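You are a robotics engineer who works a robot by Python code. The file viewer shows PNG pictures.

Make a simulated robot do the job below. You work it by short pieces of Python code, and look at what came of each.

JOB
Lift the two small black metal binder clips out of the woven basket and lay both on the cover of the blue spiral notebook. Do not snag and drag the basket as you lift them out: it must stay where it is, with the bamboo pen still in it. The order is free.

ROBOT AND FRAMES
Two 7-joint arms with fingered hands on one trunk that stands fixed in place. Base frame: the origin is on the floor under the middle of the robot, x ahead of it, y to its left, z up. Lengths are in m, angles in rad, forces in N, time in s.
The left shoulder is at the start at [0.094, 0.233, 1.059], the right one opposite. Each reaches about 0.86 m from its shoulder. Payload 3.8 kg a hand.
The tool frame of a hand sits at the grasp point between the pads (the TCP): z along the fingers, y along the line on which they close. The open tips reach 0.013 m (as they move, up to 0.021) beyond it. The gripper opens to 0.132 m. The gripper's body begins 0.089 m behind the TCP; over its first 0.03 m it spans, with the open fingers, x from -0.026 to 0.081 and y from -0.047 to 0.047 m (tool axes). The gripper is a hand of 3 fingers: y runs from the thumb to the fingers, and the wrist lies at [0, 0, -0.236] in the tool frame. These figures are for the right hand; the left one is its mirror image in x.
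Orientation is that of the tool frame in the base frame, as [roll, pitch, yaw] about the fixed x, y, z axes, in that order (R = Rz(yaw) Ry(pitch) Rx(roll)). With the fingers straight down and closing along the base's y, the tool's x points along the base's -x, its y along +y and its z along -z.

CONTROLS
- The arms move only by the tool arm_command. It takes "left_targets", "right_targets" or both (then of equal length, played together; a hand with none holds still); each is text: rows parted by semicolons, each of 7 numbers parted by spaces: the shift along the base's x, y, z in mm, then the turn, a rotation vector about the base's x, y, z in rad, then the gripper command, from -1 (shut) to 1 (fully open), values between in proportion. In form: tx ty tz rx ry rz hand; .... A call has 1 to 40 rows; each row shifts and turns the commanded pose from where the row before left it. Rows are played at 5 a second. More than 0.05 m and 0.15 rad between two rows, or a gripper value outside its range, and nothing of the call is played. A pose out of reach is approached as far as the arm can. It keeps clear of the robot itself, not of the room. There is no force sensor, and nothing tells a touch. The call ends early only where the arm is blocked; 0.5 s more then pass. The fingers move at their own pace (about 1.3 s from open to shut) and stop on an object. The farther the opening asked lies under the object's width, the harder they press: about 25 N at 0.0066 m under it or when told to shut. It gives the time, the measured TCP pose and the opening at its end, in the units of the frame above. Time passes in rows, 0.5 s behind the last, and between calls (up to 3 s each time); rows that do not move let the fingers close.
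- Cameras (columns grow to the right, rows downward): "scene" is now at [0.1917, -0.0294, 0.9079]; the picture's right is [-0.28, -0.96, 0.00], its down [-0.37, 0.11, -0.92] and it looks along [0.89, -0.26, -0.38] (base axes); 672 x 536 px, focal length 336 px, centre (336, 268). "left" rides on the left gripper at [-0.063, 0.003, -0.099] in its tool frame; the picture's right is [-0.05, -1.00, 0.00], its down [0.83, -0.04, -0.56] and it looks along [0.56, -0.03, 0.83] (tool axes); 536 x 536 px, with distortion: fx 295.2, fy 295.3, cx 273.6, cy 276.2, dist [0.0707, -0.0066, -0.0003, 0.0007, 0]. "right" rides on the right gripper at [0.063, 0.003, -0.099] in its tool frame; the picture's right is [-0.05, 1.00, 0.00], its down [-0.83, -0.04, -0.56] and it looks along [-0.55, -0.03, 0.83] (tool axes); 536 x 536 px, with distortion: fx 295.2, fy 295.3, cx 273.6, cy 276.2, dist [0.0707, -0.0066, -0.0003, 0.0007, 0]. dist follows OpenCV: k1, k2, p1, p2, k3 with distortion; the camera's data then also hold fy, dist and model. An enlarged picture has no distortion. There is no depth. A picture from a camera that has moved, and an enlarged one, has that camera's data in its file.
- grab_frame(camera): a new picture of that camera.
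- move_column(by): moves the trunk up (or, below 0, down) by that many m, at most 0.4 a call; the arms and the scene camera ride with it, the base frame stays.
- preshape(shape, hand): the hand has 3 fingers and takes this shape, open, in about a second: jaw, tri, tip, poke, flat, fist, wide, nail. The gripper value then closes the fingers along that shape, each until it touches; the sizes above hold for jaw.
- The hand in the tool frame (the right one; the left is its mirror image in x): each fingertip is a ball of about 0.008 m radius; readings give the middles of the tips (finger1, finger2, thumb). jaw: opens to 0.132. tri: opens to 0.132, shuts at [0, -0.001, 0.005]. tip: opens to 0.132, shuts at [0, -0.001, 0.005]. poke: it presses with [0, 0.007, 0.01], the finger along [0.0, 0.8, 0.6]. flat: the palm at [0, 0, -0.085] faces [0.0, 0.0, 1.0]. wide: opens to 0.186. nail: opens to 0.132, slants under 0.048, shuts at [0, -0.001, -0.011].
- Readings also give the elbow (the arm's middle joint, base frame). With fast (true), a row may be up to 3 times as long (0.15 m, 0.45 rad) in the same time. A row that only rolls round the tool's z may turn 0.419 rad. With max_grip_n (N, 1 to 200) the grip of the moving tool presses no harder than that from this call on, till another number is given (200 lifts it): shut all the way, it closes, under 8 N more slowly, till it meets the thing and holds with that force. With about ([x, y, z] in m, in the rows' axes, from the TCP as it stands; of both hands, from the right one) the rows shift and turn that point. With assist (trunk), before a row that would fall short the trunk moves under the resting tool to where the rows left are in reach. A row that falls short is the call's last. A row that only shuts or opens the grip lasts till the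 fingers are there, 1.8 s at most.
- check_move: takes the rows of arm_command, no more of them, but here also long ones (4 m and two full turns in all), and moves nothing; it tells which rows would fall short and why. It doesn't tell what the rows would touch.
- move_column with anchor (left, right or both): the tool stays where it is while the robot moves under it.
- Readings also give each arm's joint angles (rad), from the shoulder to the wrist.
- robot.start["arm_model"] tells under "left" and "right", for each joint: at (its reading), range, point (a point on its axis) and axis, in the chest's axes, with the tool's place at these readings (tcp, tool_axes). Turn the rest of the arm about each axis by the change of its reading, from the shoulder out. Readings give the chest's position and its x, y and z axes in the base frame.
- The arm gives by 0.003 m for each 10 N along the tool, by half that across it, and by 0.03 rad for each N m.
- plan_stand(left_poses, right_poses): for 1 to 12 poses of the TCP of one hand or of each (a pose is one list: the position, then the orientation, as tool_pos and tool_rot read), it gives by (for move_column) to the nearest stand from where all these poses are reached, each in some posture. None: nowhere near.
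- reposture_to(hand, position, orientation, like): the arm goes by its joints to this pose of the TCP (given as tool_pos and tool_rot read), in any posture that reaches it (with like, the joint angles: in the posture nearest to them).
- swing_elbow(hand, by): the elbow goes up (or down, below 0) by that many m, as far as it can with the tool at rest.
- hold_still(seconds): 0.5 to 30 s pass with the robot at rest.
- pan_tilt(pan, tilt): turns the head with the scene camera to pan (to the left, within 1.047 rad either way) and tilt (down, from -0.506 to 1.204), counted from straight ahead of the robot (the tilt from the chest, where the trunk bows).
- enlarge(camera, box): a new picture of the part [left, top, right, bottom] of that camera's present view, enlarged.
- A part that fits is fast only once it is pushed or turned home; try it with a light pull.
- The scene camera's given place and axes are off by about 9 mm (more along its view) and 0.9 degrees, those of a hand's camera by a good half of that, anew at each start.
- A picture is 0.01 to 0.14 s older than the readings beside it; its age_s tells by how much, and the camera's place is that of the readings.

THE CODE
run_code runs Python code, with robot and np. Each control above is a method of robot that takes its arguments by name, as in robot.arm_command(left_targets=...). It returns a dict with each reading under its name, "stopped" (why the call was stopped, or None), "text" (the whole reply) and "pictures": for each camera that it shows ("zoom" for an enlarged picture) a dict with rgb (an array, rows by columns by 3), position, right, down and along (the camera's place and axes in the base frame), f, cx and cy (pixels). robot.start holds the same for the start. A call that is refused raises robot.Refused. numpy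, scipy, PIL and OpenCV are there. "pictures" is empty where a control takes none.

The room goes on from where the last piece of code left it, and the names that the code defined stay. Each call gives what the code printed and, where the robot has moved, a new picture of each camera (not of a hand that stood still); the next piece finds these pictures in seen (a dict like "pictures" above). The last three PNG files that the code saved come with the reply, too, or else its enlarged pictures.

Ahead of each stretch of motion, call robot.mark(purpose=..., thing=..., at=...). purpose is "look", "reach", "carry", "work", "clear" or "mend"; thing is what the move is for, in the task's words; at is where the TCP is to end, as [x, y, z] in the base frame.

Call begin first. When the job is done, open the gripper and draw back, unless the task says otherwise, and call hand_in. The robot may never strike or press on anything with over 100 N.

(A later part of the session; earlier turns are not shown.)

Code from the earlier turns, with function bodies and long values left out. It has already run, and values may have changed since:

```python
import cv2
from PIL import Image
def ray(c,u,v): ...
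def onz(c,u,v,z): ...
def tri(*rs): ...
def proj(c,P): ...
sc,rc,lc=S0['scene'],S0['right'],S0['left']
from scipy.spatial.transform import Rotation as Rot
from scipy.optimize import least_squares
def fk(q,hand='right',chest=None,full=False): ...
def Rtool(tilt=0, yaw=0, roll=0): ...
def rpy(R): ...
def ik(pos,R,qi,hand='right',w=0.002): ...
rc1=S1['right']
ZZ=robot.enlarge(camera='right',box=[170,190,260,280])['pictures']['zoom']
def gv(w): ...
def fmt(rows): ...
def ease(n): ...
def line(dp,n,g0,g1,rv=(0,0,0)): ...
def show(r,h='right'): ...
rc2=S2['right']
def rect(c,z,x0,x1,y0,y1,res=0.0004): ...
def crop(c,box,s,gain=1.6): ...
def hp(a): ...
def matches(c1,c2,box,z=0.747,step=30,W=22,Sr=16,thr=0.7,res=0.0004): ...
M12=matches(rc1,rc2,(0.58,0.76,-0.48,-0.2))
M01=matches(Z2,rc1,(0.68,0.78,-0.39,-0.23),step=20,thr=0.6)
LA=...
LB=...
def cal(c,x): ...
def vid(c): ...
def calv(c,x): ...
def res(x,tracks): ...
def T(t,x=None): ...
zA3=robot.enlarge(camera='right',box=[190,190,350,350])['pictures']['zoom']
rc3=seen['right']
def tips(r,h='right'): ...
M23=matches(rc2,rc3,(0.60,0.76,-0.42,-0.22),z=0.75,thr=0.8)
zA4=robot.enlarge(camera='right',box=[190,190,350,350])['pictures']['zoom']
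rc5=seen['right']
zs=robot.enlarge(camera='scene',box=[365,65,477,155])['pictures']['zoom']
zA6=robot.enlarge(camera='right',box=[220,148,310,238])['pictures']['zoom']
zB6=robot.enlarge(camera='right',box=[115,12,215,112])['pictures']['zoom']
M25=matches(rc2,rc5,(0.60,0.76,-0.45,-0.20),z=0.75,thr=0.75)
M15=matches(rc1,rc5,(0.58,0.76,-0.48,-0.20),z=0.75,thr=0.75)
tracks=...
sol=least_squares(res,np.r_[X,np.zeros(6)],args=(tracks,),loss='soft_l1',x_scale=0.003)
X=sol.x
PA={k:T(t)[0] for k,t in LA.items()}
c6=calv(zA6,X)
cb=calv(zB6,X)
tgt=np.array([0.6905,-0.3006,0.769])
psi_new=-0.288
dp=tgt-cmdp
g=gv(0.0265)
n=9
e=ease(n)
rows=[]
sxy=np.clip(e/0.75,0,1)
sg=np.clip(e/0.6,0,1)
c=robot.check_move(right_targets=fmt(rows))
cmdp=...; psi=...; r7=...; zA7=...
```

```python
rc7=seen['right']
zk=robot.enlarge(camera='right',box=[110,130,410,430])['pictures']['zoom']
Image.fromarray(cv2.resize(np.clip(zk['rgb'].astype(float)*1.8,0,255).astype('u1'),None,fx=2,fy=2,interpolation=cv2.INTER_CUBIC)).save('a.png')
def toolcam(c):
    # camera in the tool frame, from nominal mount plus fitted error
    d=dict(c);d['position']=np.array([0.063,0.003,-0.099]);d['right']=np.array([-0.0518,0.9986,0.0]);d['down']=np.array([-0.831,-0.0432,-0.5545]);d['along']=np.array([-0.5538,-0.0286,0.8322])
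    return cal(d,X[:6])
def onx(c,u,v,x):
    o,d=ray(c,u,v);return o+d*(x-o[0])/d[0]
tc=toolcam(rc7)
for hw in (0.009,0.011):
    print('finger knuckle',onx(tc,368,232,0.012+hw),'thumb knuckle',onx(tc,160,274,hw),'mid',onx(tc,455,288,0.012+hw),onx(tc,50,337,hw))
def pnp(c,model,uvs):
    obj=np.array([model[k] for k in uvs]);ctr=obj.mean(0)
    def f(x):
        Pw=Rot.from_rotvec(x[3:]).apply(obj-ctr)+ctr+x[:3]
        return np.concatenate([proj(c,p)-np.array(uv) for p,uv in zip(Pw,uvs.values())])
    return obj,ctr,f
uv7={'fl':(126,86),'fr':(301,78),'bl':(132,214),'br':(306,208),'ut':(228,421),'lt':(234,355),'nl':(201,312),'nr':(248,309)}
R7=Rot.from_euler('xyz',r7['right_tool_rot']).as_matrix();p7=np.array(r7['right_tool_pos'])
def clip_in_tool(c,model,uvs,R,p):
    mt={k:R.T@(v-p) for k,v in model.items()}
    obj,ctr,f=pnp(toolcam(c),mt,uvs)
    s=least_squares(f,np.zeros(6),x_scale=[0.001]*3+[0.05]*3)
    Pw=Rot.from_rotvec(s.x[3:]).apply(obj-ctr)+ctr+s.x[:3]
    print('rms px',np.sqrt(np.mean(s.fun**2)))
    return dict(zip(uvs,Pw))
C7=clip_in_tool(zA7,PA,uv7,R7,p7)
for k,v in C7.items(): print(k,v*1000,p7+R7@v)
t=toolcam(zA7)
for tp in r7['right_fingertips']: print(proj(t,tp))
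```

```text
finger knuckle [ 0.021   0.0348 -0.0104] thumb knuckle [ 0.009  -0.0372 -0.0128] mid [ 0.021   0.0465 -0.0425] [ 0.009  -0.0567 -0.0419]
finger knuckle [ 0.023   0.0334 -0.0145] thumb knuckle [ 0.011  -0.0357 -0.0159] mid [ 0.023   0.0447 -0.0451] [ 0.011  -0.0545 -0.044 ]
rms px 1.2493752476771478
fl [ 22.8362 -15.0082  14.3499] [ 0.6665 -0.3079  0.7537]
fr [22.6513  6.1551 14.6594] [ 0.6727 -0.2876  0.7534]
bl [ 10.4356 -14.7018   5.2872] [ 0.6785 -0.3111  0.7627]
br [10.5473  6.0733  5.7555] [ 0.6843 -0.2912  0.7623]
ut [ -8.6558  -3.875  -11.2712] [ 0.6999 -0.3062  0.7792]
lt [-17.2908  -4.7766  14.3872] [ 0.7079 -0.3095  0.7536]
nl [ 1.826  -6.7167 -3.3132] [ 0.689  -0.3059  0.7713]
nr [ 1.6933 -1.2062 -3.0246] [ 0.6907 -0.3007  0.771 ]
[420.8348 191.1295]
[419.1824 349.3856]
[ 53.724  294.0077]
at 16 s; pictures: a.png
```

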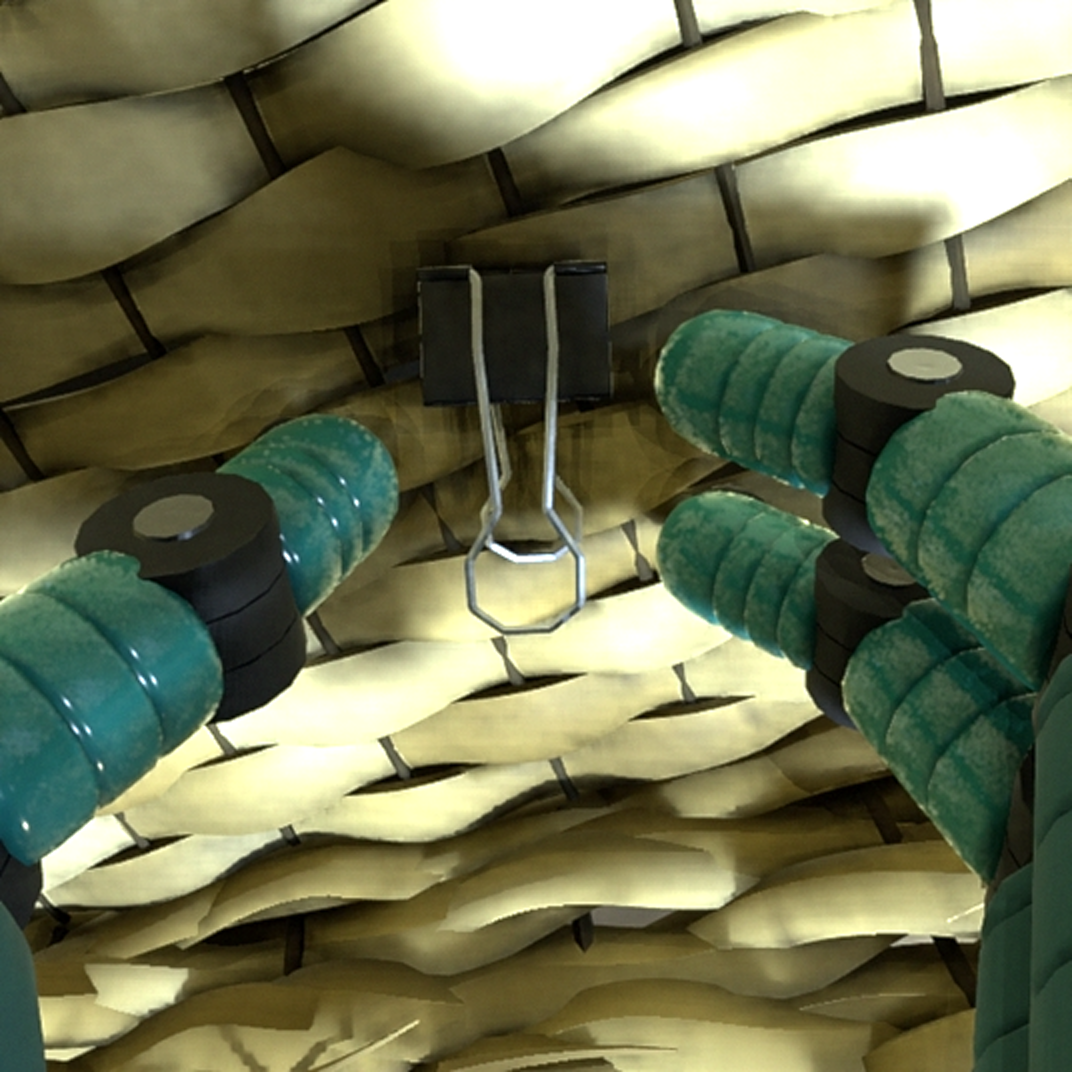

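```python
import time, os
print(os.cpu_count())
def poly(pts,ds):
    out=[]
    for a,b in zip(pts[:-1],pts[1:]):
        a=np.array(a,float);b=np.array(b,float);n=max(1,int(round(np.linalg.norm(b-a)/ds)))
        out+=[a+(b-a)*i/n for i in range(n)]
    return out+[np.array(pts[-1],float)]
def clipmodel(sc=1.0,plate=False):
    U=[(0.3,4.3,1.6),(7.5,4.0,7.2),(21,2.75,18.2),(25,4.9,21.4),(29.3,4.9,24.7),(31.5,2.1,26.3)]
    L=[(0.3,4.3,0.5),(27,2.75,0.5),(32,4.9,0.5),(37.3,4.9,0.5),(40.1,2.1,0.5)]
    mir=lambda W:W+[(a,-b,c) for a,b,c in W[::-1]]
    pts=poly(mir(U),1.0)+poly(mir(L),1.3)
    if plate: pts+=poly([(a,0,c) for a,b,c in U],1.5)+poly([(a,0,c) for a,b,c in L],1.5)
    for y in np.linspace(-10,10,9): pts+=poly([(0,y,1),(12.2,y,9.2),(15,y,1),(0,y,1)],1.3 if abs(y)>9 else 2.5)
    return np.array(pts)*sc
def skew(v):
    Z=np.zeros(len(v));return np.stack([np.stack([Z,-v[:,2],v[:,1]],1),np.stack([v[:,2],Z,-v[:,0]],1),np.stack([-v[:,1],v[:,0],Z],1)],1)
def sim(psi,tcp,D0,mu=0.4,F=4.0,sc=1.0,plate=False,liftD=None,Dend=7.0,tilt=None,trace=False,rise=0.0):
    # clip frame (s,y,h) in mm; tcp = middle of the ball centres
    Pm=clipmodel(sc,plate);com=np.array([12.5,0,4.5])*sc;Pl=Pm-com;p=com.copy();R=np.eye(3)
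    ex=np.array([-np.cos(psi),-np.sin(psi),0]);ey=np.array([-np.sin(psi),np.cos(psi),0]);ez=np.array([0,0,1.])
    if tilt is not None:
        Q=Rot.from_rotvec(tilt).as_matrix();ex,ey,ez=Q@ex,Q@ey,Q@ez
    xs=[12,-12,0];sg=np.array([1,1,-1.]);y=sg*D0/2;Fm=np.array([F/2,F/2,F]);al=[0.72,0.72,0.65]
    ax=[sg[i]*np.sin(al[i])*ey+np.cos(al[i])*ez for i in range(3)]
    nd=[sg[i]*np.cos(al[i])*ey-np.sin(al[i])*ez for i in range(3)]
    kc=8.0;H=np.array(tcp,float);yt=y.copy();prev=[];tr=[]
    def contacts(p,R,y,H):
        Pw=Pl@R.T+p;out=[]
        for i in range(3):
            c=H+xs[i]*ex+y[i]*ey
            d=Pw-c;t=np.clip(d@ax[i],0,22);v=d-t[:,None]*ax[i];n=np.sqrt((v*v).sum(1));m=np.nonzero(n<8.7)[0]
            if len(m): out.append((i,m,v[m]/n[m,None],8.7-n[m],Pw[m]-p))
            v=d-(6.5*nd[i]-1.0*ax[i]);n=np.sqrt((v*v).sum(1));m=np.nonzero(n<4.7)[0]
            if len(m): out.append((i,m,v[m]/n[m,None],4.7-n[m],Pw[m]-p))
        m=np.nonzero(Pw[:,2]<0.5*sc)[0]
        if len(m): out.append((3,m,np.tile([0,0,1.],(len(m),1)),0.5*sc-Pw[m,2],Pw[m]-p))
        return out
    def jac(i,r):
        J=np.zeros((len(r),3,9));J[:,:,:3]=np.eye(3);J[:,:,3:6]=-skew(r)
        if i<3: J[:,:,6+i]=-ey
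        return J
    Dm=np.array([0.03]*3+[0.03*150]*3+[0.3]*3)
    nclose=int((D0-Dend)/2/0.5)+15;N=nclose+75
    for k in range(N):
        dH=np.zeros(3)
        if k>=nclose: dH[2]=0.5
        elif rise and k>=nclose-15-16 and k<nclose-15: dH[2]=rise/16
        H=H+dH;yt=sg*np.maximum(np.abs(yt)-0.5,Dend/2)
        dx=np.zeros(9);p0,R0,y0=p.copy(),R.copy(),y.copy()
        fr=[(jac(i,r),n,kc*pen*(mu if i<3 else 0.4),dH*(i<3)) for i,m,n,pen,r in prev]
        for it in range(12):
            A=np.diag(Dm);g=Dm*dx;g[2]+=0.03
            e=y-yt;ka=np.minimum(3.0,Fm/np.maximum(np.abs(e),1e-6));g[6:]+=ka*e;A[6:,6:]+=np.diag(ka)
            C=contacts(p,R,y,H)
            for i,m,n,pen,r in C:
                Jn=np.einsum('ka,kab->kb',n,jac(i,r));g-=kc*Jn.T@pen;A=A+kc*Jn.T@Jn
            for J,n,fN,dh in fr:
                Tt=np.eye(3)-n[:,:,None]*n[:,None,:];Jt=Tt@J;u=Jt@dx-Tt@dh
                w=fN/np.maximum(np.linalg.norm(u,axis=1),0.02)
                g+=np.einsum('k,kab,ka->b',w,Jt,u);A=A+np.einsum('k,kab,kac->bc',w,Jt,Jt)
            d=-np.linalg.solve(A,g);sz=max(np.abs(d[:3]).max(),np.abs(d[3:6]).max()*25,np.abs(d[6:]).max())
            if sz>0.3: d*=0.3/sz
            dx+=d;p=p0+dx[:3];R=Rot.from_rotvec(dx[3:6]).as_matrix()@R0;y=y0+dx[6:]
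            if sz<0.004: break
        prev=contacts(p,R,y,H)
        if trace and k%8==0: tr.append((k,np.round(y,1),np.round(p,1),np.round(np.degrees(Rot.from_matrix(R).as_euler('xyz')))))
    low=(Pl@R.T+p)[:,2].min()
    if trace:
        for t in tr: print(t)
    return low>8,np.round(p-H,1),np.round(np.degrees(Rot.from_matrix(R).as_euler('xyz'))),np.round(y,1),round(low-H[2],1)
t0=time.time()
print('first try',sim(0.335,(11.0-5.7,-2,10.8),48,mu=0.1),sim(0.335,(11.0-5.7,-2,10.8),48,mu=0.8),time.time()-t0)
print('here',sim(0,(22.5,4.3,10),45,mu=0.1),sim(0,(22.5,4.3,10),45,mu=0.8))
print('keyhole',sim(0.96,(26.5,4.9,20),34,mu=0.3,trace=True))
```

```text
2
first try (np.False_, array([ 21.6,  -5.6, -43.8]), array([ 0., -0., -6.]), array([ 3.5,  3.5, -3.5]), np.float64(-47.8)) (np.False_, array([ 10.9,   1. , -42. ]), array([14.,  0., 11.]), array([ 3.5,  3.5, -3.5]), np.float64(-47.8)) 1.7574703693389893
here (np.False_, array([-15.9,  -5.8, -38.9]), array([  0., -21.,  65.]), array([ 3.5,  3.5, -3.5]), np.float64(-47.0)) (np.True_, array([-14.7,  -7.7,  -3.5]), array([-3.,  3., 38.]), array([ 4.1,  3.5, -4.1]), np.float64(-9.1))
(0, array([ 16.5,  16.5, -16.5]), array([12.5,  0. ,  4.5]), array([-0., -0.,  0.]))
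(8, array([ 12.6,  12.5, -12.6]), array([12.4,  0.4,  4.8]), array([-2., -1.,  1.]))
(16, array([10.4,  8.5, -9.1]), array([16.7,  1.7,  6.5]), array([ -3., -10.,  13.]))
(24, array([11.7,  4.8, -5.4]), array([16.9,  3.5,  7.5]), array([ -3., -14.,  21.]))
(32, array([11.9,  3.9, -4.5]), array([17.1,  3.9,  7.8]), array([ -3., -17.,  21.]))
(40, array([12. ,  3.8, -4.4]), array([17.2,  4. ,  7.9]), array([ -3., -17.,  21.]))
(48, array([ 8.8,  3.5, -4.1]), array([21.8,  2.7, 11.4]), array([-12., -29.,  33.]))
(56, array([ 8. ,  3.5, -4.2]), array([24.9,  0.1, 15.8]), array([-33., -31.,  50.]))
(64, array([ 8. ,  3.5, -4.2]), array([25.4, -0.3, 19.9]), array([-36., -31.,  53.]))
(72, array([ 8. ,  3.5, -4.2]), array([25.4, -0.3, 23.9]), array([-37., -31.,  53.]))
(80, array([ 8. ,  3.5, -4.2]), array([25.5, -0.3, 27.9]), array([-37., -31.,  53.]))
(88, array([ 8. ,  3.5, -4.2]), array([25.4, -0.3, 31.9]), array([-37., -31.,  53.]))
(96, array([ 8. ,  3.5, -4.2]), array([25.4, -0.3, 35.9]), array([-37., -31.,  54.]))
(104, array([ 8. ,  3.5, -4.2]), array([25.4, -0.3, 39.9]), array([-37., -31.,  54.]))
(112, array([ 8. ,  3.5, -4.2]), array([25.4, -0.3, 43.9]), array([-37., -31.,  54.]))
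keyhole (np.True_, array([ -1.1,  -5.2, -11.6]), array([-37., -31.,  54.]), array([ 8. ,  3.5, -4.2]), np.float64(-25.6))
at 16 s; pictures: none, as the robot has not moved
```

```python
def trial(psi,tcp,D0,n=6,seed=0,**kw):
    rg=np.random.default_rng(seed);ok=[];att=[]
    for j in range(n):
        mu=[0.05,0.3,0.9][j%3];e=rg.normal(0,1.2,3);dpsi=rg.normal(0,0.04)
        o=sim(psi+dpsi,np.array(tcp)+e,D0,mu=mu,plate=(j%2==1),**kw);ok.append(int(o[0]))
        if o[0]: att.append(o[2].astype(int).tolist())
    return ok,att
t0=time.time()
for nm,ps,tc_,D0 in [('90',90,(24,0,14),38),('90',90,(24,0,18),38),('90',90,(25,0,22),38),('72',72,(25,3,18),38),('72',72,(25,3,22),38),('55',55,(26,5,18),38),('55',55,(26,5,22),38),('0',0,(26,0,19),38),('32',32,(16,-3.2,17),38),('-32',-32,(26,-3.2,17),38)]:
    print(nm,tc_,*trial(np.radians(ps),tc_,D0),round(time.time()-t0))
```

```text
90 (24, 0, 14) [1, 1, 1, 0, 1, 1] [[1, -27, -1], [-4, -29, -4], [0, -19, -9], [1, -29, 1], [-3, -20, 11]] 9
90 (24, 0, 18) [0, 1, 1, 1, 0, 1] [[0, -28, 2], [-4, -38, -37], [2, -44, 48], [0, -40, 52]] 16
90 (25, 0, 22) [1, 1, 1, 1, 1, 1] [[0, -26, 0], [0, -28, 1], [0, -23, 0], [2, -29, 2], [0, -26, 2], [1, -20, 2]] 22
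72 (25, 3, 18) [1, 0, 1, 0, 1, 1] [[2, -44, 30], [-15, -49, 42], [7, -37, 34], [1, -29, 19]] 30
72 (25, 3, 22) [1, 1, 1, 0, 1, 1] [[0, -26, -17], [5, -29, -8], [-8, -22, -17], [0, -26, -15], [-13, -50, 38]] 36
55 (26, 5, 18) [0, 1, 1, 0, 1, 1] [[18, -41, 0], [-5, -28, 10], [-21, -33, 38], [6, -44, 39]] 45
55 (26, 5, 22) [1, 1, 1, 0, 1, 1] [[19, -49, -1], [-1, -51, 13], [-8, -50, 19], [3, -49, 13], [-7, -49, 20]] 51
0 (26, 0, 19) [0, 0, 1, 0, 0, 1] [[1, -21, 34], [-5, -15, 28]] 58
32 (16, -3.2, 17) [0, 0, 1, 0, 1, 1] [[15, -14, 4], [-4, -6, 0], [10, -17, -4]] 65
-32 (26, -3.2, 17) [0, 0, 1, 0, 0, 1] [[30, -10, 47], [17, -6, 35]] 72
at 16 s; pictures: none, as the robot has not moved
```

```python
t0=time.time()
for tc_,sc_ in [((25,0,20),1),((25,0,22),1),((25,0,24),1),((25,0,26),1),((28,0,23),1),((22,0,23),1),((23,0,20),.915),((23,0,22),.915),((23,0,24),.915)]:
    ok,att=trial(np.pi/2,tc_,38,n=12,seed=1,sc=sc_)
    print(tc_,sc_,ok,sum(ok),np.round(np.abs(att).mean(0)),round(time.time()-t0))
print(sim(np.pi/2,(25,0,22.5),38,mu=0.5,trace=True))
```

```text
(25, 0, 20) 1 [1, 1, 1, 1, 1, 1, 0, 1, 1, 1, 1, 1] 11 [ 0. 27.  2.] 12
(25, 0, 22) 1 [1, 1, 1, 1, 1, 1, 1, 1, 1, 1, 1, 1] 12 [ 2. 30.  6.] 24
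(25, 0, 24) 1 [1, 1, 1, 1, 1, 0, 1, 0, 1, 1, 1, 1] 10 [ 2. 33.  4.] 38
(25, 0, 26) 1 [1, 1, 0, 1, 1, 0, 1, 0, 0, 1, 1, 0] 7 [ 1. 27.  3.] 50
(28, 0, 23) 1 [1, 1, 1, 1, 1, 1, 1, 0, 1, 1, 1, 1] 11 [ 2. 34.  6.] 63
(22, 0, 23) 1 [1, 1, 1, 1, 1, 1, 1, 1, 1, 1, 1, 1] 12 [ 2. 29.  4.] 76
(23, 0, 20) 0.915 [1, 1, 1, 1, 1, 1, 1, 1, 1, 1, 1, 1] 12 [ 2. 27.  4.] 90
(23, 0, 22) 0.915 [1, 1, 1, 1, 1, 0, 1, 0, 1, 1, 1, 1] 10 [ 2. 32.  7.] 104
(23, 0, 24) 0.915 [0, 1, 0, 1, 1, 0, 1, 0, 0, 1, 1, 0] 6 [ 2. 26.  3.] 117
(0, array([ 18.5,  18.5, -18.5]), array([12.5,  0. ,  4.5]), array([-0., -0.,  0.]))
(8, array([ 14.5,  14.5, -14.5]), array([12.5,  0. ,  4.5]), array([-0., -0., -0.]))
(16, array([ 10.5,  10.5, -10.6]), array([11.7, -0. ,  5.3]), array([-0., -4., -0.]))
(24, array([ 6.6,  6.6, -6.6]), array([13.8, -0. ,  6.9]), array([  0., -12.,   0.]))
(32, array([ 3.6,  3.6, -3.6]), array([17.1, -0. ,  8.6]), array([ -0., -20.,   0.]))
(40, array([ 3.5,  3.5, -3.6]), array([17.1, -0. ,  8.7]), array([ -0., -20.,   0.]))
(48, array([ 3.5,  3.5, -3.5]), array([17.1, -0. , 10.2]), array([ -0., -20.,   0.]))
(56, array([ 3.5,  3.5, -3.5]), array([17.4, -0. , 14.2]), array([ -0., -21.,   0.]))
(64, array([ 3.5,  3.5, -3.5]), array([17.7, -0. , 18.2]), array([ -0., -22.,   0.]))
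(72, array([ 3.5,  3.5, -3.5]), array([17.9, -0. , 22.1]), array([ -0., -23.,   0.]))
(80, array([ 3.5,  3.5, -3.5]), array([18.2, -0. , 26.1]), array([ -0., -23.,   0.]))
(88, array([ 3.5,  3.5, -3.5]), array([18.4, -0. , 30.1]), array([ -0., -24.,   0.]))
(96, array([ 3.5,  3.5, -3.5]), array([18.6, -0. , 34.1]), array([ -0., -25.,   0.]))
(104, array([ 3.5,  3.5, -3.5]), array([18.7, -0. , 38.1]), array([ -0., -25.,   0.]))
(112, array([ 3.5,  3.5, -3.5]), array([18.7, -0. , 42.1]), array([ -0., -25.,   0.]))
(120, array([ 3.5,  3.5, -3.5]), array([18.7, -0. , 46.1]), array([ -0., -25.,   0.]))
(np.True_, array([ -6.3,  -0. , -13.9]), array([ -0., -25.,   0.]), array([ 3.5,  3.5, -3.5]), np.float64(-22.8))
at 16 s; pictures: none, as the robot has not moved
```

```python
robot.mark(purpose='mend',thing='first binder clip',at=[0.691,-0.304,0.779])
dp=np.array([-0.0015,-0.0039,0.0114]);psi_new=1.295;g=gv(0.0265)
w=np.array([0.05,0.11]+[0.148]*9+[0.091]);w*= (psi_new-psi)/w.sum()
zf_=np.array([0.4,0.4,0.2]+[0]*9);xyf=np.array([0,0]+[0.1]*10)
rows=[[dp[0]*1000*xyf[i],dp[1]*1000*xyf[i],dp[2]*1000*zf_[i],0,0,w[i],g] for i in range(12)]
print(w.max())
c=robot.check_move(right_targets=fmt(rows));print(c['text'])
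if 'every row' in c['text']:
    r=robot.arm_command(right_targets=fmt(rows));show(r);r8=r;cmdp=cmdp+dp;psi=psi_new
    zA8=robot.enlarge(camera='right',box=[190,180,350,340])['pictures']['zoom']
```

```text
0.14800000000000002
every row is in reach
right fingertips at the last pose, as now bent (base frame): [[0.667, -0.311, 0.775], [0.674, -0.287, 0.775], [0.715, -0.312, 0.776]]
stopped None t 18.7
  tool_pos [0.6891, -0.3042, 0.7805]
  tool_rot [3.139, -0.002, -1.842]
  width 0.0285
  shape jaw
  fingertips [[0.012, 0.0212, 0.0052], [-0.0114, 0.0212, 0.0048], [-0.0002, -0.0218, 0.0037]]
  joint angles [1.833, 0.859, -1.154, 0.717, -1.663, 1.55, 0.531]
at 19 s; pictures: scene, right, 062_zoom.png
```

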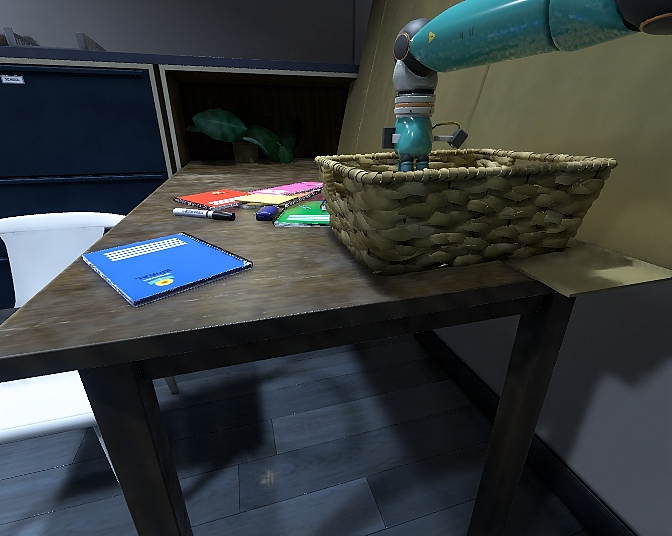

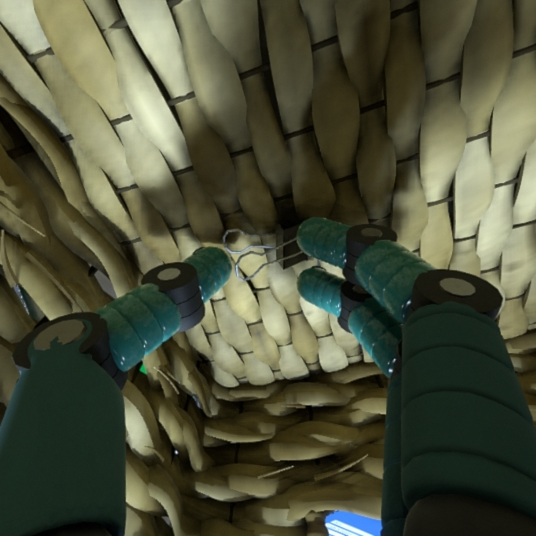

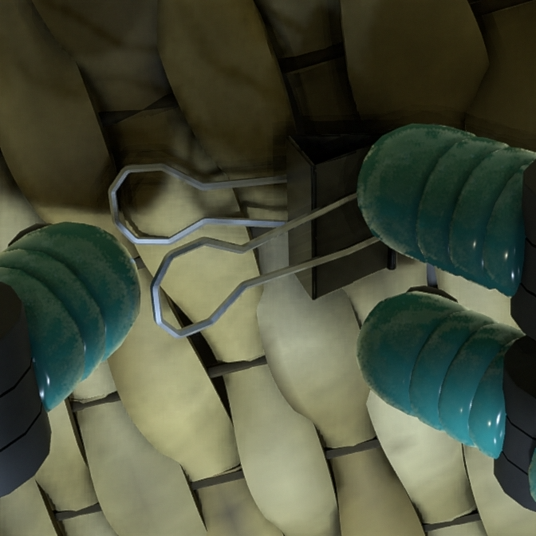

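```python
uv8={'bl':(314,163),'br':(314,298),'fr':(393,267),'ut':(157,299),'lt':(115,203),'nl':(243,249),'nr':(246,284)}
R8=Rot.from_euler('xyz',r8['right_tool_rot']).as_matrix();p8=np.array(r8['right_tool_pos'])
C8=clip_in_tool(zA8,PA,uv8,R8,p8)
for k,v in C8.items(): print(k,v*1000,p8+R8@v)
t=toolcam(zA8)
for tp in r8['right_fingertips']: print(proj(t,tp))
print('tips seen',[onz(t,*uv,z)*1000 for uv,z in [((423,190),0.005),((417,350),0.005),((76,288),0.0042)]])
```

```text
rms px 1.0827874304400895
bl [10.7317  7.2371 17.3199] [ 0.6792 -0.3126  0.7632]
br [-10.0404   6.6843  17.0959] [ 0.6853 -0.2928  0.7634]
fr [-10.8067  18.8577  25.8717] [ 0.6737 -0.2888  0.7547]
ut [  1.0806 -12.3384   0.6007] [ 0.7007 -0.3085  0.7799]
lt [  1.3953 -20.7128  26.3592] [ 0.7086 -0.3111  0.7541]
nl [ 3.3182 -1.7007  8.5445] [ 0.6898 -0.3079  0.772 ]
nr [-2.1919 -2.0081  8.6509] [ 0.6916 -0.3026  0.7718]
[433.985  190.6004]
[426.55   353.6803]
[ 84.5441 298.1472]
tips seen [array([12.2349, 19.889 ,  5.    ]), array([-10.8933,  19.9739,   5.    ]), array([  1.015, -22.741,   4.2  ])]
at 19 s; pictures: none, as the robot has not moved
```

```python
g=gv(0.0265)
rows=[[2.4,-0.7,-0.7,0,0,0,g],[0,0,0,0,0,0,-1],[0,0,0,0,0,0,-1],[0,0,0,0,0,0,-1]]
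r=robot.arm_command(right_targets=fmt(rows),max_grip_n=5);show(r);cmdp=cmdp+[0.0024,-0.0007,-0.0007];r9=r
zA9=robot.enlarge(camera='right',box=[190,180,350,340])['pictures']['zoom']
```

```text
stopped None t 20.8
  tool_pos [0.6915, -0.3051, 0.7814]
  tool_rot [3.14, -0.003, -1.848]
  width 0.001
  shape jaw
  fingertips [[0.0115, 0.0041, 0.0042], [-0.0115, 0.0077, 0.0048], [-0.0011, -0.01, 0.0037]]
  joint angles [1.84, 0.843, -1.155, 0.679, -1.665, 1.548, 0.513]
at 21 s; pictures: scene, right, 065_zoom.png
```

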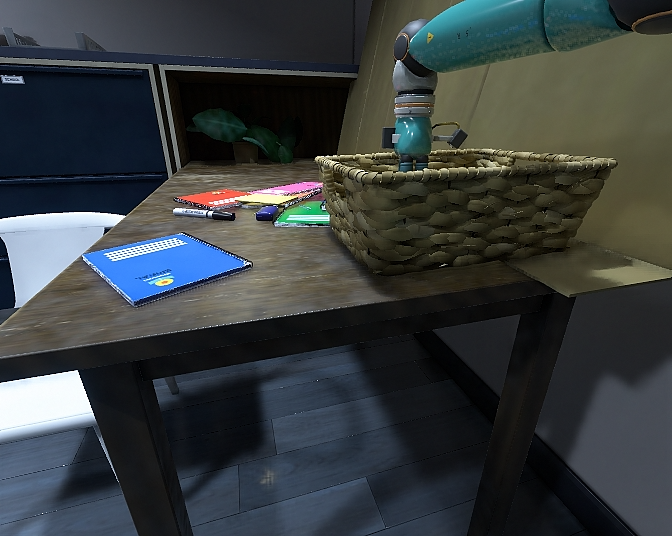

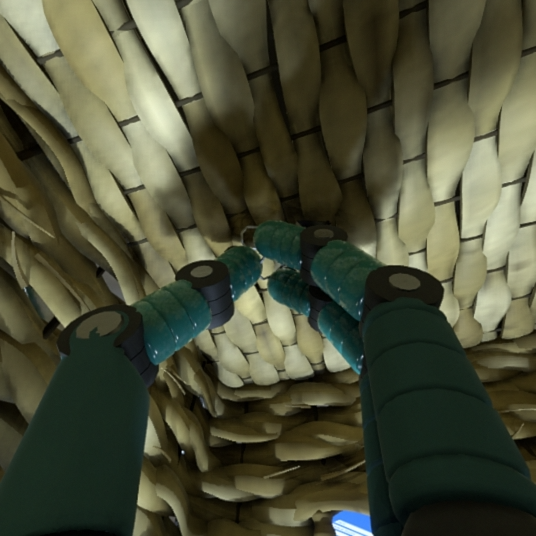

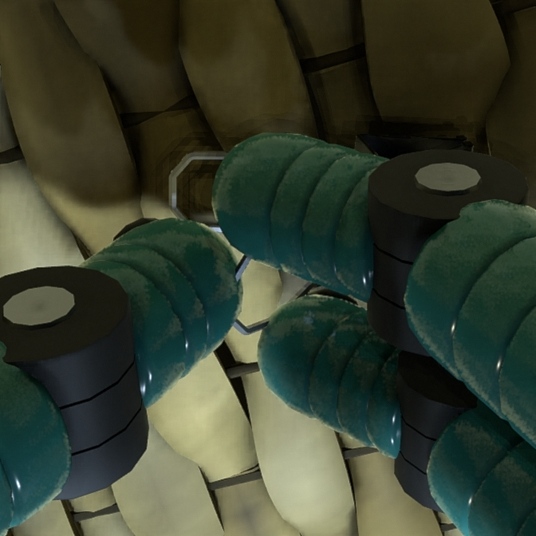

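```python
robot.mark(purpose='carry',thing='first binder clip',at=[0.62,0.07,0.78])
rows=[[0,0,dz,0,0,0,-1] for dz in (3,5,8,8)]
r=robot.arm_command(right_targets=fmt(rows));show(r);cmdp=cmdp+[0,0,0.024];r10=r
zA10=robot.enlarge(camera='right',box=[190,160,350,320])['pictures']['zoom']
```

```text
stopped None t 22.1
  tool_pos [0.692, -0.3051, 0.8045]
  tool_rot [3.14, -0.003, -1.848]
  width 0.0
  shape jaw
  fingertips [[0.0115, 0.0041, 0.0042], [-0.0118, 0.0044, 0.004], [0.0006, -0.0069, 0.0026]]
  joint angles [1.873, 0.86, -1.152, 0.695, -1.662, 1.587, 0.52]
at 22 s; pictures: scene, right, 068_zoom.png
```

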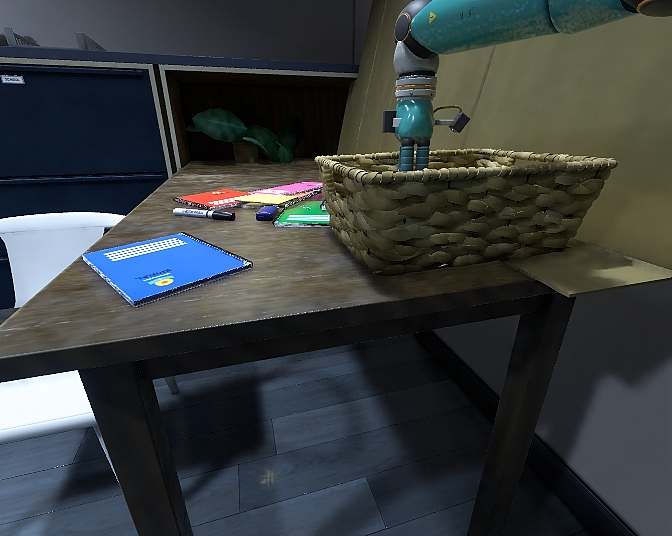

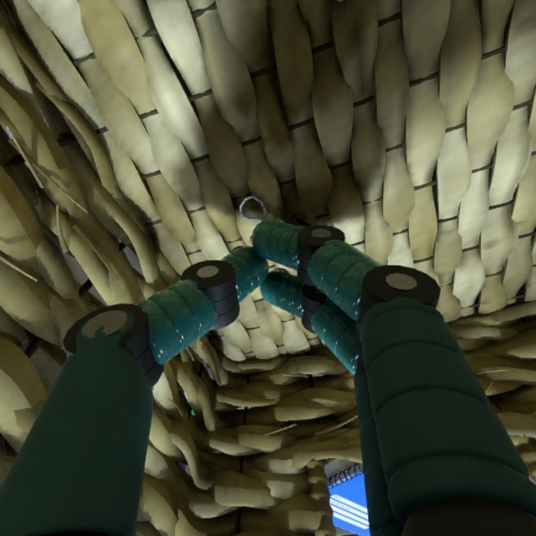

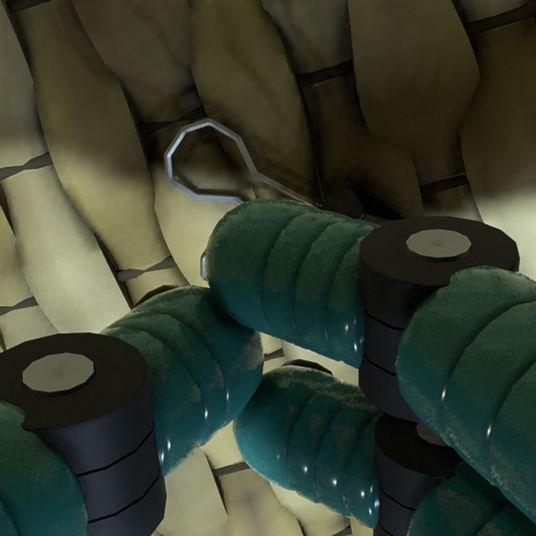

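```python
def big(c,box,s,gain=2.0,gam=0.7):
    l,t,rr,b=box
    a=(c['rgb'][t:b,l:rr].astype(float)/255)**gam*gain*255
    return cv2.resize(np.clip(a,0,255).astype('u1'),None,fx=s,fy=s,interpolation=cv2.INTER_CUBIC)
Image.fromarray(big(zA9,(140,110,500,380),3.2,1.4)).save('a.png')
Image.fromarray(big(zA10,(140,90,440,320),3.2,1.4)).save('b.png')
Image.fromarray(big(zA4,(100,130,420,380),3.2,1.6)).save('c.png')
```

```text
at 22 s; pictures: a.png, b.png, c.png
```

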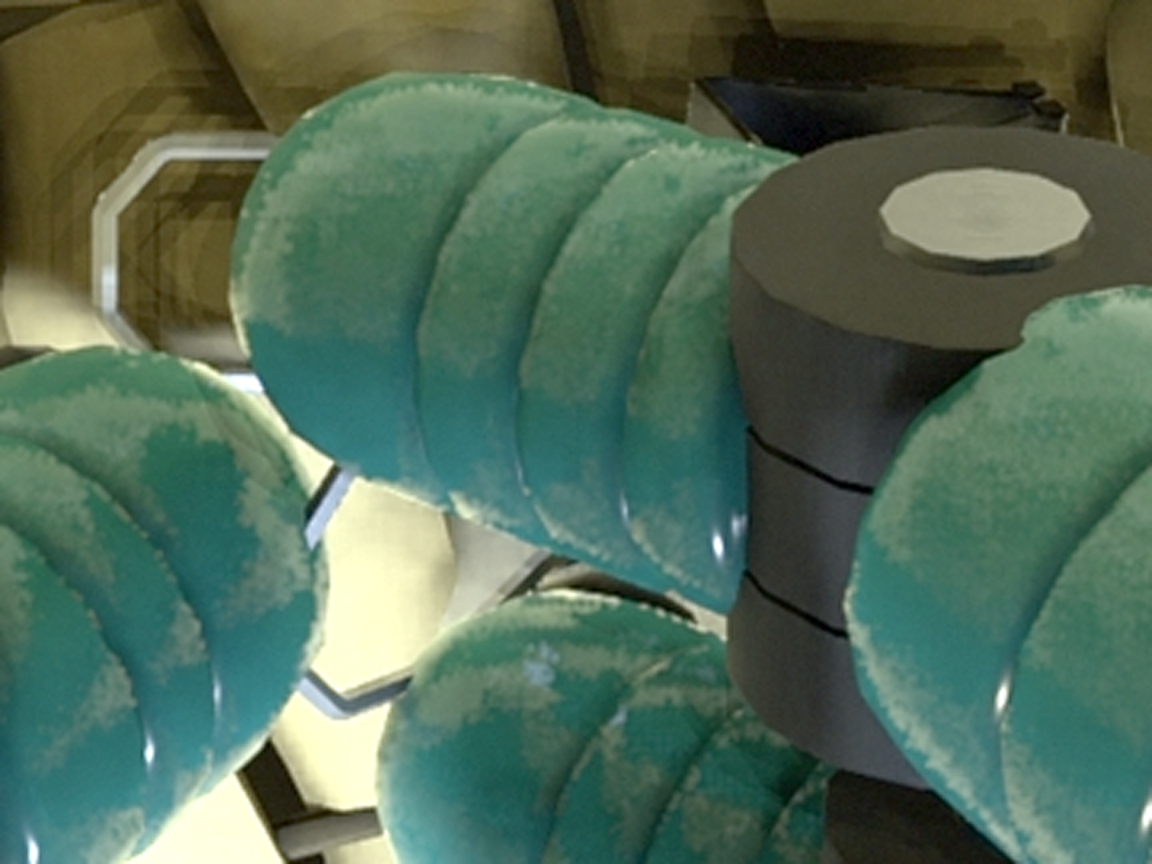

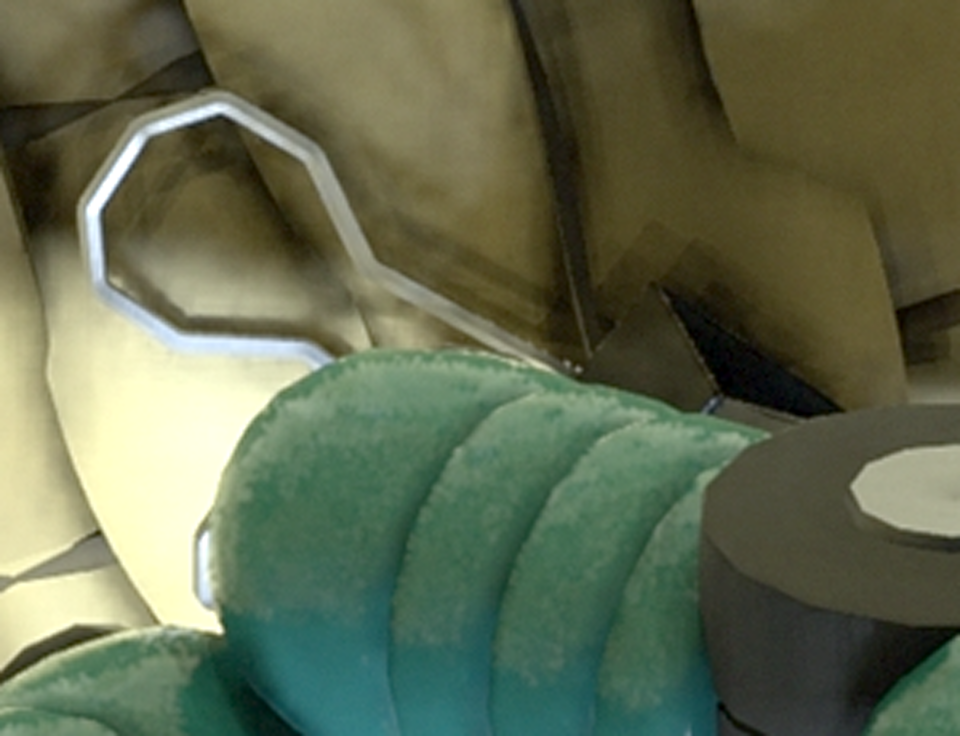

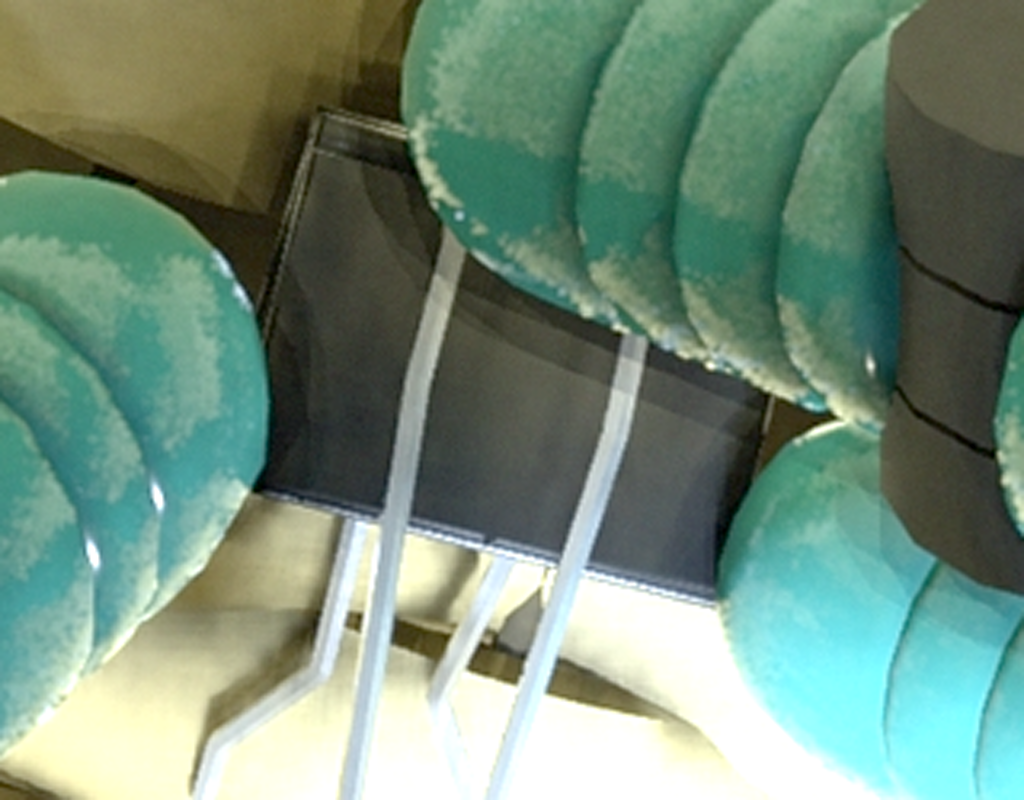

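```python
# clip model in its own frame (m)
o_=(PA['bl']+PA['br'])/2;ey_=PA['br']-PA['bl'];ey_[2]=0;ey_/=np.linalg.norm(ey_);es_=np.array([ey_[1],-ey_[0],0])
for k,v in PA.items(): print(k,np.round([(v-o_)@es_*1000+12.3,(v-o_)@ey_*1000,(v[2]-PA['lt'][2])*1000+0.5],1))
MA={'fl':(0,-10.5,0.6),'fr':(0,10.5,0.6),'bl':(12.3,-10.4,9.5),'br':(12.3,10.4,9.5),'blb':(15.3,-10.4,0.8),'ut':(31.5,0,26.2),'lt':(40.1,0,0.5),'nl':(21,-2.75,18.1),'nr':(21,2.75,18.1),
'ucr':(29.3,4.9,24.6),'ucl':(29.3,-4.9,24.6),'ltl':(40.1,-2.1,0.5),'ltr':(40.1,2.1,0.5),'lcl':(37.3,-4.9,0.5)}
def fitclip(c,uvs,x0,level=True):
    t=toolcam(c)
    def pose(x):
        B=np.array([[np.cos(x[3]),np.sin(x[3]),0],[np.sin(x[3]),-np.cos(x[3]),0],[0,0,-1]]).T
        if not level: B=B@Rot.from_rotvec([x[4],x[5],0]).as_matrix()
        return lambda q: np.array(q)@B.T+x[:3]
    f=lambda x: np.concatenate([proj(t,pose(x)(MA[k])/1000)-np.array(uv) for k,uv in uvs.items()])
    s=least_squares(f,x0 if level else list(x0)+[0,0]);print('fit',s.x,'rms',np.sqrt(np.mean(s.fun**2)))
    return pose(s.x),t
a2=lambda u,v:(140+u/3.2,110+v/3.2)
P8,t8=fitclip(zA8,{**uv8,'blb':(290,138),'ucr':(183,335),'ltl':(114,187),'ltr':(117,222)},[0,19,27,-np.pi/2])
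P9,t9=fitclip(zA9,{'ltl':a2(103,205),'ltr':a2(105,312),'lcl':a2(165,148),'blb':a2(695,80),'fl':a2(1045,92),'ucr':a2(338,712),'nr':a2(543,552)},[0,28,27,-np.pi/2])
balls=[onz(t9,*uv,z)*1000 for uv,z in [((276.6,196.6),0.0042),((316.6,353.4),0.0045),((178.4,285),0.0035)]]
print(balls)
Wp=P9(clipmodel());vd=np.array([-0.52,-0.02,0.85])
from scipy.spatial import ConvexHull
hull=ConvexHull(clipmodel())
rng=np.random.default_rng(0);Wt=rng.dirichlet([1,1,1],600)
Hp=P9(np.concatenate([Wt@clipmodel()[s_] for s_ in hull.simplices]))
for dl in range(0,10):
    print(dl,[round(float(np.linalg.norm(Wp+vd*dl-b,axis=1).min()-0.5),1) for b in balls],'hull',[round(float(np.linalg.norm(Hp+vd*dl-b,axis=1).min()-0.5),1) for b in balls])
c4=lambda u,v:(100+u/3.2,130+v/3.2)
P4,t4=fitclip(zA4,{'fl':c4(320,107),'bl':c4(252,490),'br':c4(716,602),'nl':(209,387),'nr':(251,397),'ut':(207,495),'lt':(198,412)},[5,0,15,np.pi])
b4=[onz(t4,*uv,z)*1000 for uv,z in [((384,318),0.005),((119,248),0.0045)]];print(b4)
Wp=P4(clipmodel())
for dl in range(0,8): print(dl,[round(float(np.linalg.norm(Wp+vd*dl-b,axis=1).min()-0.4),1) for b in b4])
```

```text
fl [ -0.1 -10.5   0.4]
fr [ 0.2 10.7  0.4]
bl [ 12.3 -10.4   9.5]
br [12.3 10.4  9.3]
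ut [31.5  0.1 26.2]
lt [40.1 -0.5  0.5]
nl [21.  -2.6 18.2]
nr [21.1  2.9 18. ]
fit [-0.0974 19.2975 26.3481 -1.5356] rms 2.431480742374172
fit [-0.2969 27.5191 24.1094 -1.4639] rms 3.517180976583665
[array([12.5247,  2.6866,  4.2   ]), array([-10.5052,   6.8679,   4.5   ]), array([ 1.3277, -9.9053,  3.5   ])]
0 [5.0, 8.7, 7.7] hull [3.5, 5.2, 3.3]
1 [5.4, 8.2, 7.2] hull [4.1, 5.3, 3.6]
2 [5.8, 7.8, 6.7] hull [4.7, 5.4, 3.9]
3 [6.3, 7.5, 6.3] hull [5.3, 5.5, 4.2]
4 [6.8, 7.2, 6.0] hull [6.0, 5.8, 4.5]
5 [7.4, 7.1, 5.7] hull [6.8, 6.1, 4.8]
6 [8.1, 7.1, 5.6] hull [7.5, 6.4, 5.1]
7 [8.8, 7.2, 5.6] hull [8.3, 6.8, 5.4]
8 [9.4, 7.5, 5.8] hull [9.1, 7.2, 5.7]
9 [10.2, 7.8, 6.0] hull [9.9, 7.7, 6.0]
fit [ 3.6725  2.6265 15.3401  3.4878] rms 2.309386568607843
[array([-10.8848,  15.6949,   5.    ]), array([  1.6027, -17.3404,   4.5   ])]
0 [7.3, 8.4]
1 [7.5, 8.9]
2 [7.9, 9.5]
3 [8.3, 10.2]
4 [8.9, 10.9]
5 [9.5, 11.7]
6 [10.2, 12.5]
7 [10.9, 13.3]
at 22 s; pictures: none, as the robot has not moved
```

```python
import inspect
def sim2(psi,tcp,D0,mu=0.4,F=4.0,sc=1.0,plate=False,Dend=7.0,tilt=None,trace=False,rise=0.0,rb=8.7,mid=-1.0,kc=8.0):
    Pm=clipmodel(sc,plate);com=np.array([12.5,0,4.5])*sc;Pl=Pm-com;p=com.copy();R=np.eye(3)
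    ex=np.array([-np.cos(psi),-np.sin(psi),0]);ey=np.array([-np.sin(psi),np.cos(psi),0]);ez=np.array([0,0,1.])
    if tilt is not None:
        Q=Rot.from_rotvec(tilt).as_matrix();ex,ey,ez=Q@ex,Q@ey,Q@ez
    xs=[11.7,-11.7,0];sg=np.array([1,1,-1.]);y=sg*D0/2;Fm=np.array([F/2,F/2,F]);al=[0.75,0.75,0.68];dz=[0,0,1.0]
    ax=[sg[i]*np.sin(al[i])*ey+np.cos(al[i])*ez for i in range(3)]
    nd=[sg[i]*np.cos(al[i])*ey-np.sin(al[i])*ez for i in range(3)]
    H=np.array(tcp,float);yt=y.copy();prev=[];tr=[]
    def contacts(p,R,y,H):
        Pw=Pl@R.T+p;out=[]
        for i in range(3):
            c=H+xs[i]*ex+y[i]*ey+dz[i]*ez
            d=Pw-c;t=np.clip(d@ax[i],0,22);v=d-t[:,None]*ax[i];n=np.sqrt((v*v).sum(1));m=np.nonzero(n<rb)[0]
            if len(m): out.append((i,m,v[m]/n[m,None],rb-n[m],Pw[m]-p))
            v=d-(6.5*nd[i]-1.0*ax[i]);n=np.sqrt((v*v).sum(1));m=np.nonzero(n<4.7)[0]
            if len(m): out.append((i,m,v[m]/n[m,None],4.7-n[m],Pw[m]-p))
        m=np.nonzero(Pw[:,2]<0.5*sc)[0]
        if len(m): out.append((3,m,np.tile([0,0,1.],(len(m),1)),0.5*sc-Pw[m,2],Pw[m]-p))
        return out
    def jac(i,r):
        J=np.zeros((len(r),3,9));J[:,:,:3]=np.eye(3);J[:,:,3:6]=-skew(r)
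        if i<3: J[:,:,6+i]=-ey
        return J
    Dm=np.array([0.03]*3+[0.03*150]*3+[0.3]*3)
    nclose=int((D0-Dend)/2/0.5)+12;N=nclose+90
    for k in range(N):
        dH=np.zeros(3)
        if k>=nclose: dH[2]=0.5
        elif rise and k>=nclose-12-10 and k<nclose-12: dH[2]=rise/10
        H=H+dH;yt=sg*np.maximum(np.abs(yt)-0.5,Dend/2+sg*mid)
        dx=np.zeros(9);p0,R0,y0=p.copy(),R.copy(),y.copy()
        fr=[(jac(i,r),n,kc*pen*(mu if i<3 else 0.5),dH*(i<3)) for i,m,n,pen,r in prev]
        for it in range(10):
            A=np.diag(Dm);g=Dm*dx;g[2]+=0.03
            e=y-yt;ka=np.minimum(3.0,Fm/np.maximum(np.abs(e),1e-6));g[6:]+=ka*e;A[6:,6:]+=np.diag(ka)
            for i,m,n,pen,r in contacts(p,R,y,H):
                Jn=np.einsum('ka,kab->kb',n,jac(i,r));g-=kc*Jn.T@pen;A=A+kc*Jn.T@Jn
            for J,n,fN,dh in fr:
                Tt=np.eye(3)-n[:,:,None]*n[:,None,:];Jt=Tt@J;u=Jt@dx-Tt@dh
                w=fN/np.maximum(np.linalg.norm(u,axis=1),0.03)
                g+=np.einsum('k,kab,ka->b',w,Jt,u);A=A+np.einsum('k,kab,kac->bc',w,Jt,Jt)
            d=-np.linalg.solve(A,g);sz=max(np.abs(d[:3]).max(),np.abs(d[3:6]).max()*25,np.abs(d[6:]).max())
            if sz>0.3: d*=0.3/sz
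            dx+=d;p=p0+dx[:3];R=Rot.from_rotvec(dx[3:6]).as_matrix()@R0;y=y0+dx[6:]
            if sz<0.005: break
        prev=contacts(p,R,y,H)
        if k==nclose-1: closed=(np.round(p-com,1),np.round(np.degrees(Rot.from_matrix(R).as_euler('xyz'))),np.round(y,1))
        if k>nclose+50 and not any(c[0]<3 for c in prev) and (Pl@R.T+p)[:,2].min()<1: break
    low=(Pl@R.T+p)[:,2].min()
    return bool(low>15),closed,np.round(np.degrees(Rot.from_matrix(R).as_euler('xyz'))),round(low-H[2],1)
for h0 in (23,25):
  for rb in (7.2,8.7):
    for mu in (0.3,1.0):
        print(h0,rb,mu,sim2(np.pi/2,(22.5,-0.5,h0),43,mu=mu,F=5,Dend=11,rb=rb))
```

```text
23 7.2 0.3 (False, (array([-2.8, -0.2,  1.8]), array([-0., -9., -2.]), array([ 4.5,  4.5, -6.5])), array([-0., -0., -4.]), np.float64(-48.5))
23 7.2 1.0 (True, (array([-2.7, -0.2,  1.8]), array([ 0., -9., -1.]), array([ 4.5,  4.5, -6.5])), array([ -0., -36.,  -3.]), np.float64(-30.5))
23 8.7 0.3 (True, (array([ 2.6, -0.3,  3.6]), array([ -0., -18.,  -2.]), array([ 4.5,  4.5, -6.5])), array([  0., -32.,  -0.]), np.float64(-26.7))
23 8.7 1.0 (True, (array([ 0.6, -0.3,  2.6]), array([  0., -13.,  -1.]), array([ 5.6,  5.7, -7.9])), array([ -0., -31.,   0.]), np.float64(-26.6))
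25 7.2 0.3 (False, (array([-1.5, -1. ,  2.8]), array([ -4., -12.,  -4.]), array([ 4.5,  4.5, -6.5])), array([-0., -0., -9.]), np.float64(-50.5))
25 7.2 1.0 (False, (array([-8.4, -0.2,  0.2]), array([-1., -1., -2.]), array([ 4.9,  5. , -7.4])), array([ -3., -33.,  -2.]), np.float64(-52.7))
25 8.7 0.3 (True, (array([ 3.5, -2.3,  5.1]), array([ -8., -21.,  -5.]), array([ 4.5,  4.5, -6.5])), array([  0., -33.,  -0.]), np.float64(-26.7))
25 8.7 1.0 (True, (array([-7.5, -0.1,  0.1]), array([ 0., -1., -1.]), array([ 8.8,  8.9, -9.6])), array([ 133.,  -89., -134.]), np.float64(-32.3))
at 22 s; pictures: none, as the robot has not moved
```

```python
def trial2(psi,tcp,D0,n=16,seed=0,**kw):
    rg=np.random.default_rng(seed);ok=[];att=[]
    for j in range(n):
        mu=[0.25,0.6,1.0,1.3][j%4];rb=[7.2,7.7,8.2,8.7][(j//4)%4];e=rg.normal(0,1.1,3);dpsi=rg.normal(0,0.04)
        k=dict(F=7,Dend=7);k.update(kw)
        o=sim2(psi+dpsi,np.array(tcp)+e,D0,mu=mu,plate=bool(rg.integers(2)),rb=rb,**k);ok.append(int(o[0]))
        if o[0]: att.append(o[2])
    return ''.join(map(str,ok)),sum(ok),(np.round(np.abs(att).mean(0)) if att else None)
t0=time.time()
for ps,tc_,kw in [(90,(22,0,13),{}),(90,(22,0,16),{}),(90,(22,0,19),{}),(90,(22,0,17),{'rise':5}),(58,(24,5,15),{}),(58,(24,5,18),{}),(58,(24,5,21),{}),(58,(24,5,18),{'rise':6}),(-90,(24,0,14),{}),(-90,(24,0,18),{})]:
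    print(ps,tc_,kw,*trial2(np.radians(ps),tc_,38,**kw),round(time.time()-t0))
```

```text
90 (22, 0, 13) {} 1111111111111111 16 [ 2. 25.  6.] 29
90 (22, 0, 16) {} 1111101101111111 14 [ 3. 34.  8.] 54
90 (22, 0, 19) {} 1111111101111111 15 [ 3. 33.  8.] 75
90 (22, 0, 17) {'rise': 5} 1111111111111111 16 [ 3. 37. 14.] 98
58 (24, 5, 15) {} 1111111110111111 15 [11. 37. 16.] 121
58 (24, 5, 18) {} 1111111111111111 16 [ 9. 49. 24.] 140
58 (24, 5, 21) {} 1111111111111111 16 [11. 51. 27.] 158
58 (24, 5, 18) {'rise': 6} 1111111111111111 16 [10. 50. 25.] 175
-90 (24, 0, 14) {} 1011101100111111 12 [ 2. 37.  5.] 195
-90 (24, 0, 18) {} 1011111111111111 15 [ 4. 55. 10.] 220
at 22 s; pictures: none, as the robot has not moved
```

```python
b2=lambda u,v:(140+u/3.2,90+v/3.2)
R10=Rot.from_euler('xyz',r10['right_tool_rot']).as_matrix();p10=np.array(r10['right_tool_pos'])
MA.update({'lsl':(32,-4.9,0.5),'lnl':(27,-2.75,0.5),'lnr':(27,2.75,0.5),'lcr':(37.3,4.9,0.5)})
P10,t10=fitclip(zA10,{'ltl':b2(138,130),'ltr':b2(88,210),'lcl':b2(218,100),'lcr':b2(100,283),'lsl':b2(318,157),'lnl':b2(370,270),'lnr':b2(310,350),'blb':b2(660,283),'bl':b2(718,400),'ut':b2(205,570)},[-10,25,51,-2.0])
for q in [(0,0,0),(12.3,0,9.5),(27,0,22.5),(31.5,0,26.2),(40,0,0)]: print(q,P10(q),p10+R10@P10(q)/1000)
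es=R10@(P10((1,0,0))-P10((0,0,0)));print('clip yaw',np.degrees(np.arctan2(es[1],es[0])),'hand',np.degrees(psi))
```

```text
fit [-9.7252 19.0806 40.3401 -0.9131] rms 5.2608812313803766
(0, 0, 0) [-9.7252 19.0806 40.3401] [ 0.6762 -0.2906  0.7642]
(12.3, 0, 9.5) [-2.2059  9.3466 30.8401] [ 0.6835 -0.3005  0.7737]
(27, 0, 22.5) [ 6.7805 -2.2867 17.8401] [ 0.6923 -0.3123  0.7867]
(31.5, 0, 26.2) [ 9.5315 -5.8479 14.1401] [ 0.695  -0.3159  0.7904]
(40, 0, 0) [ 14.7278 -12.5746  40.3401] [ 0.7    -0.3228  0.7642]
clip yaw -53.56802194615727 hand 74.19803446944161
at 22 s; pictures: none, as the robot has not moved
```

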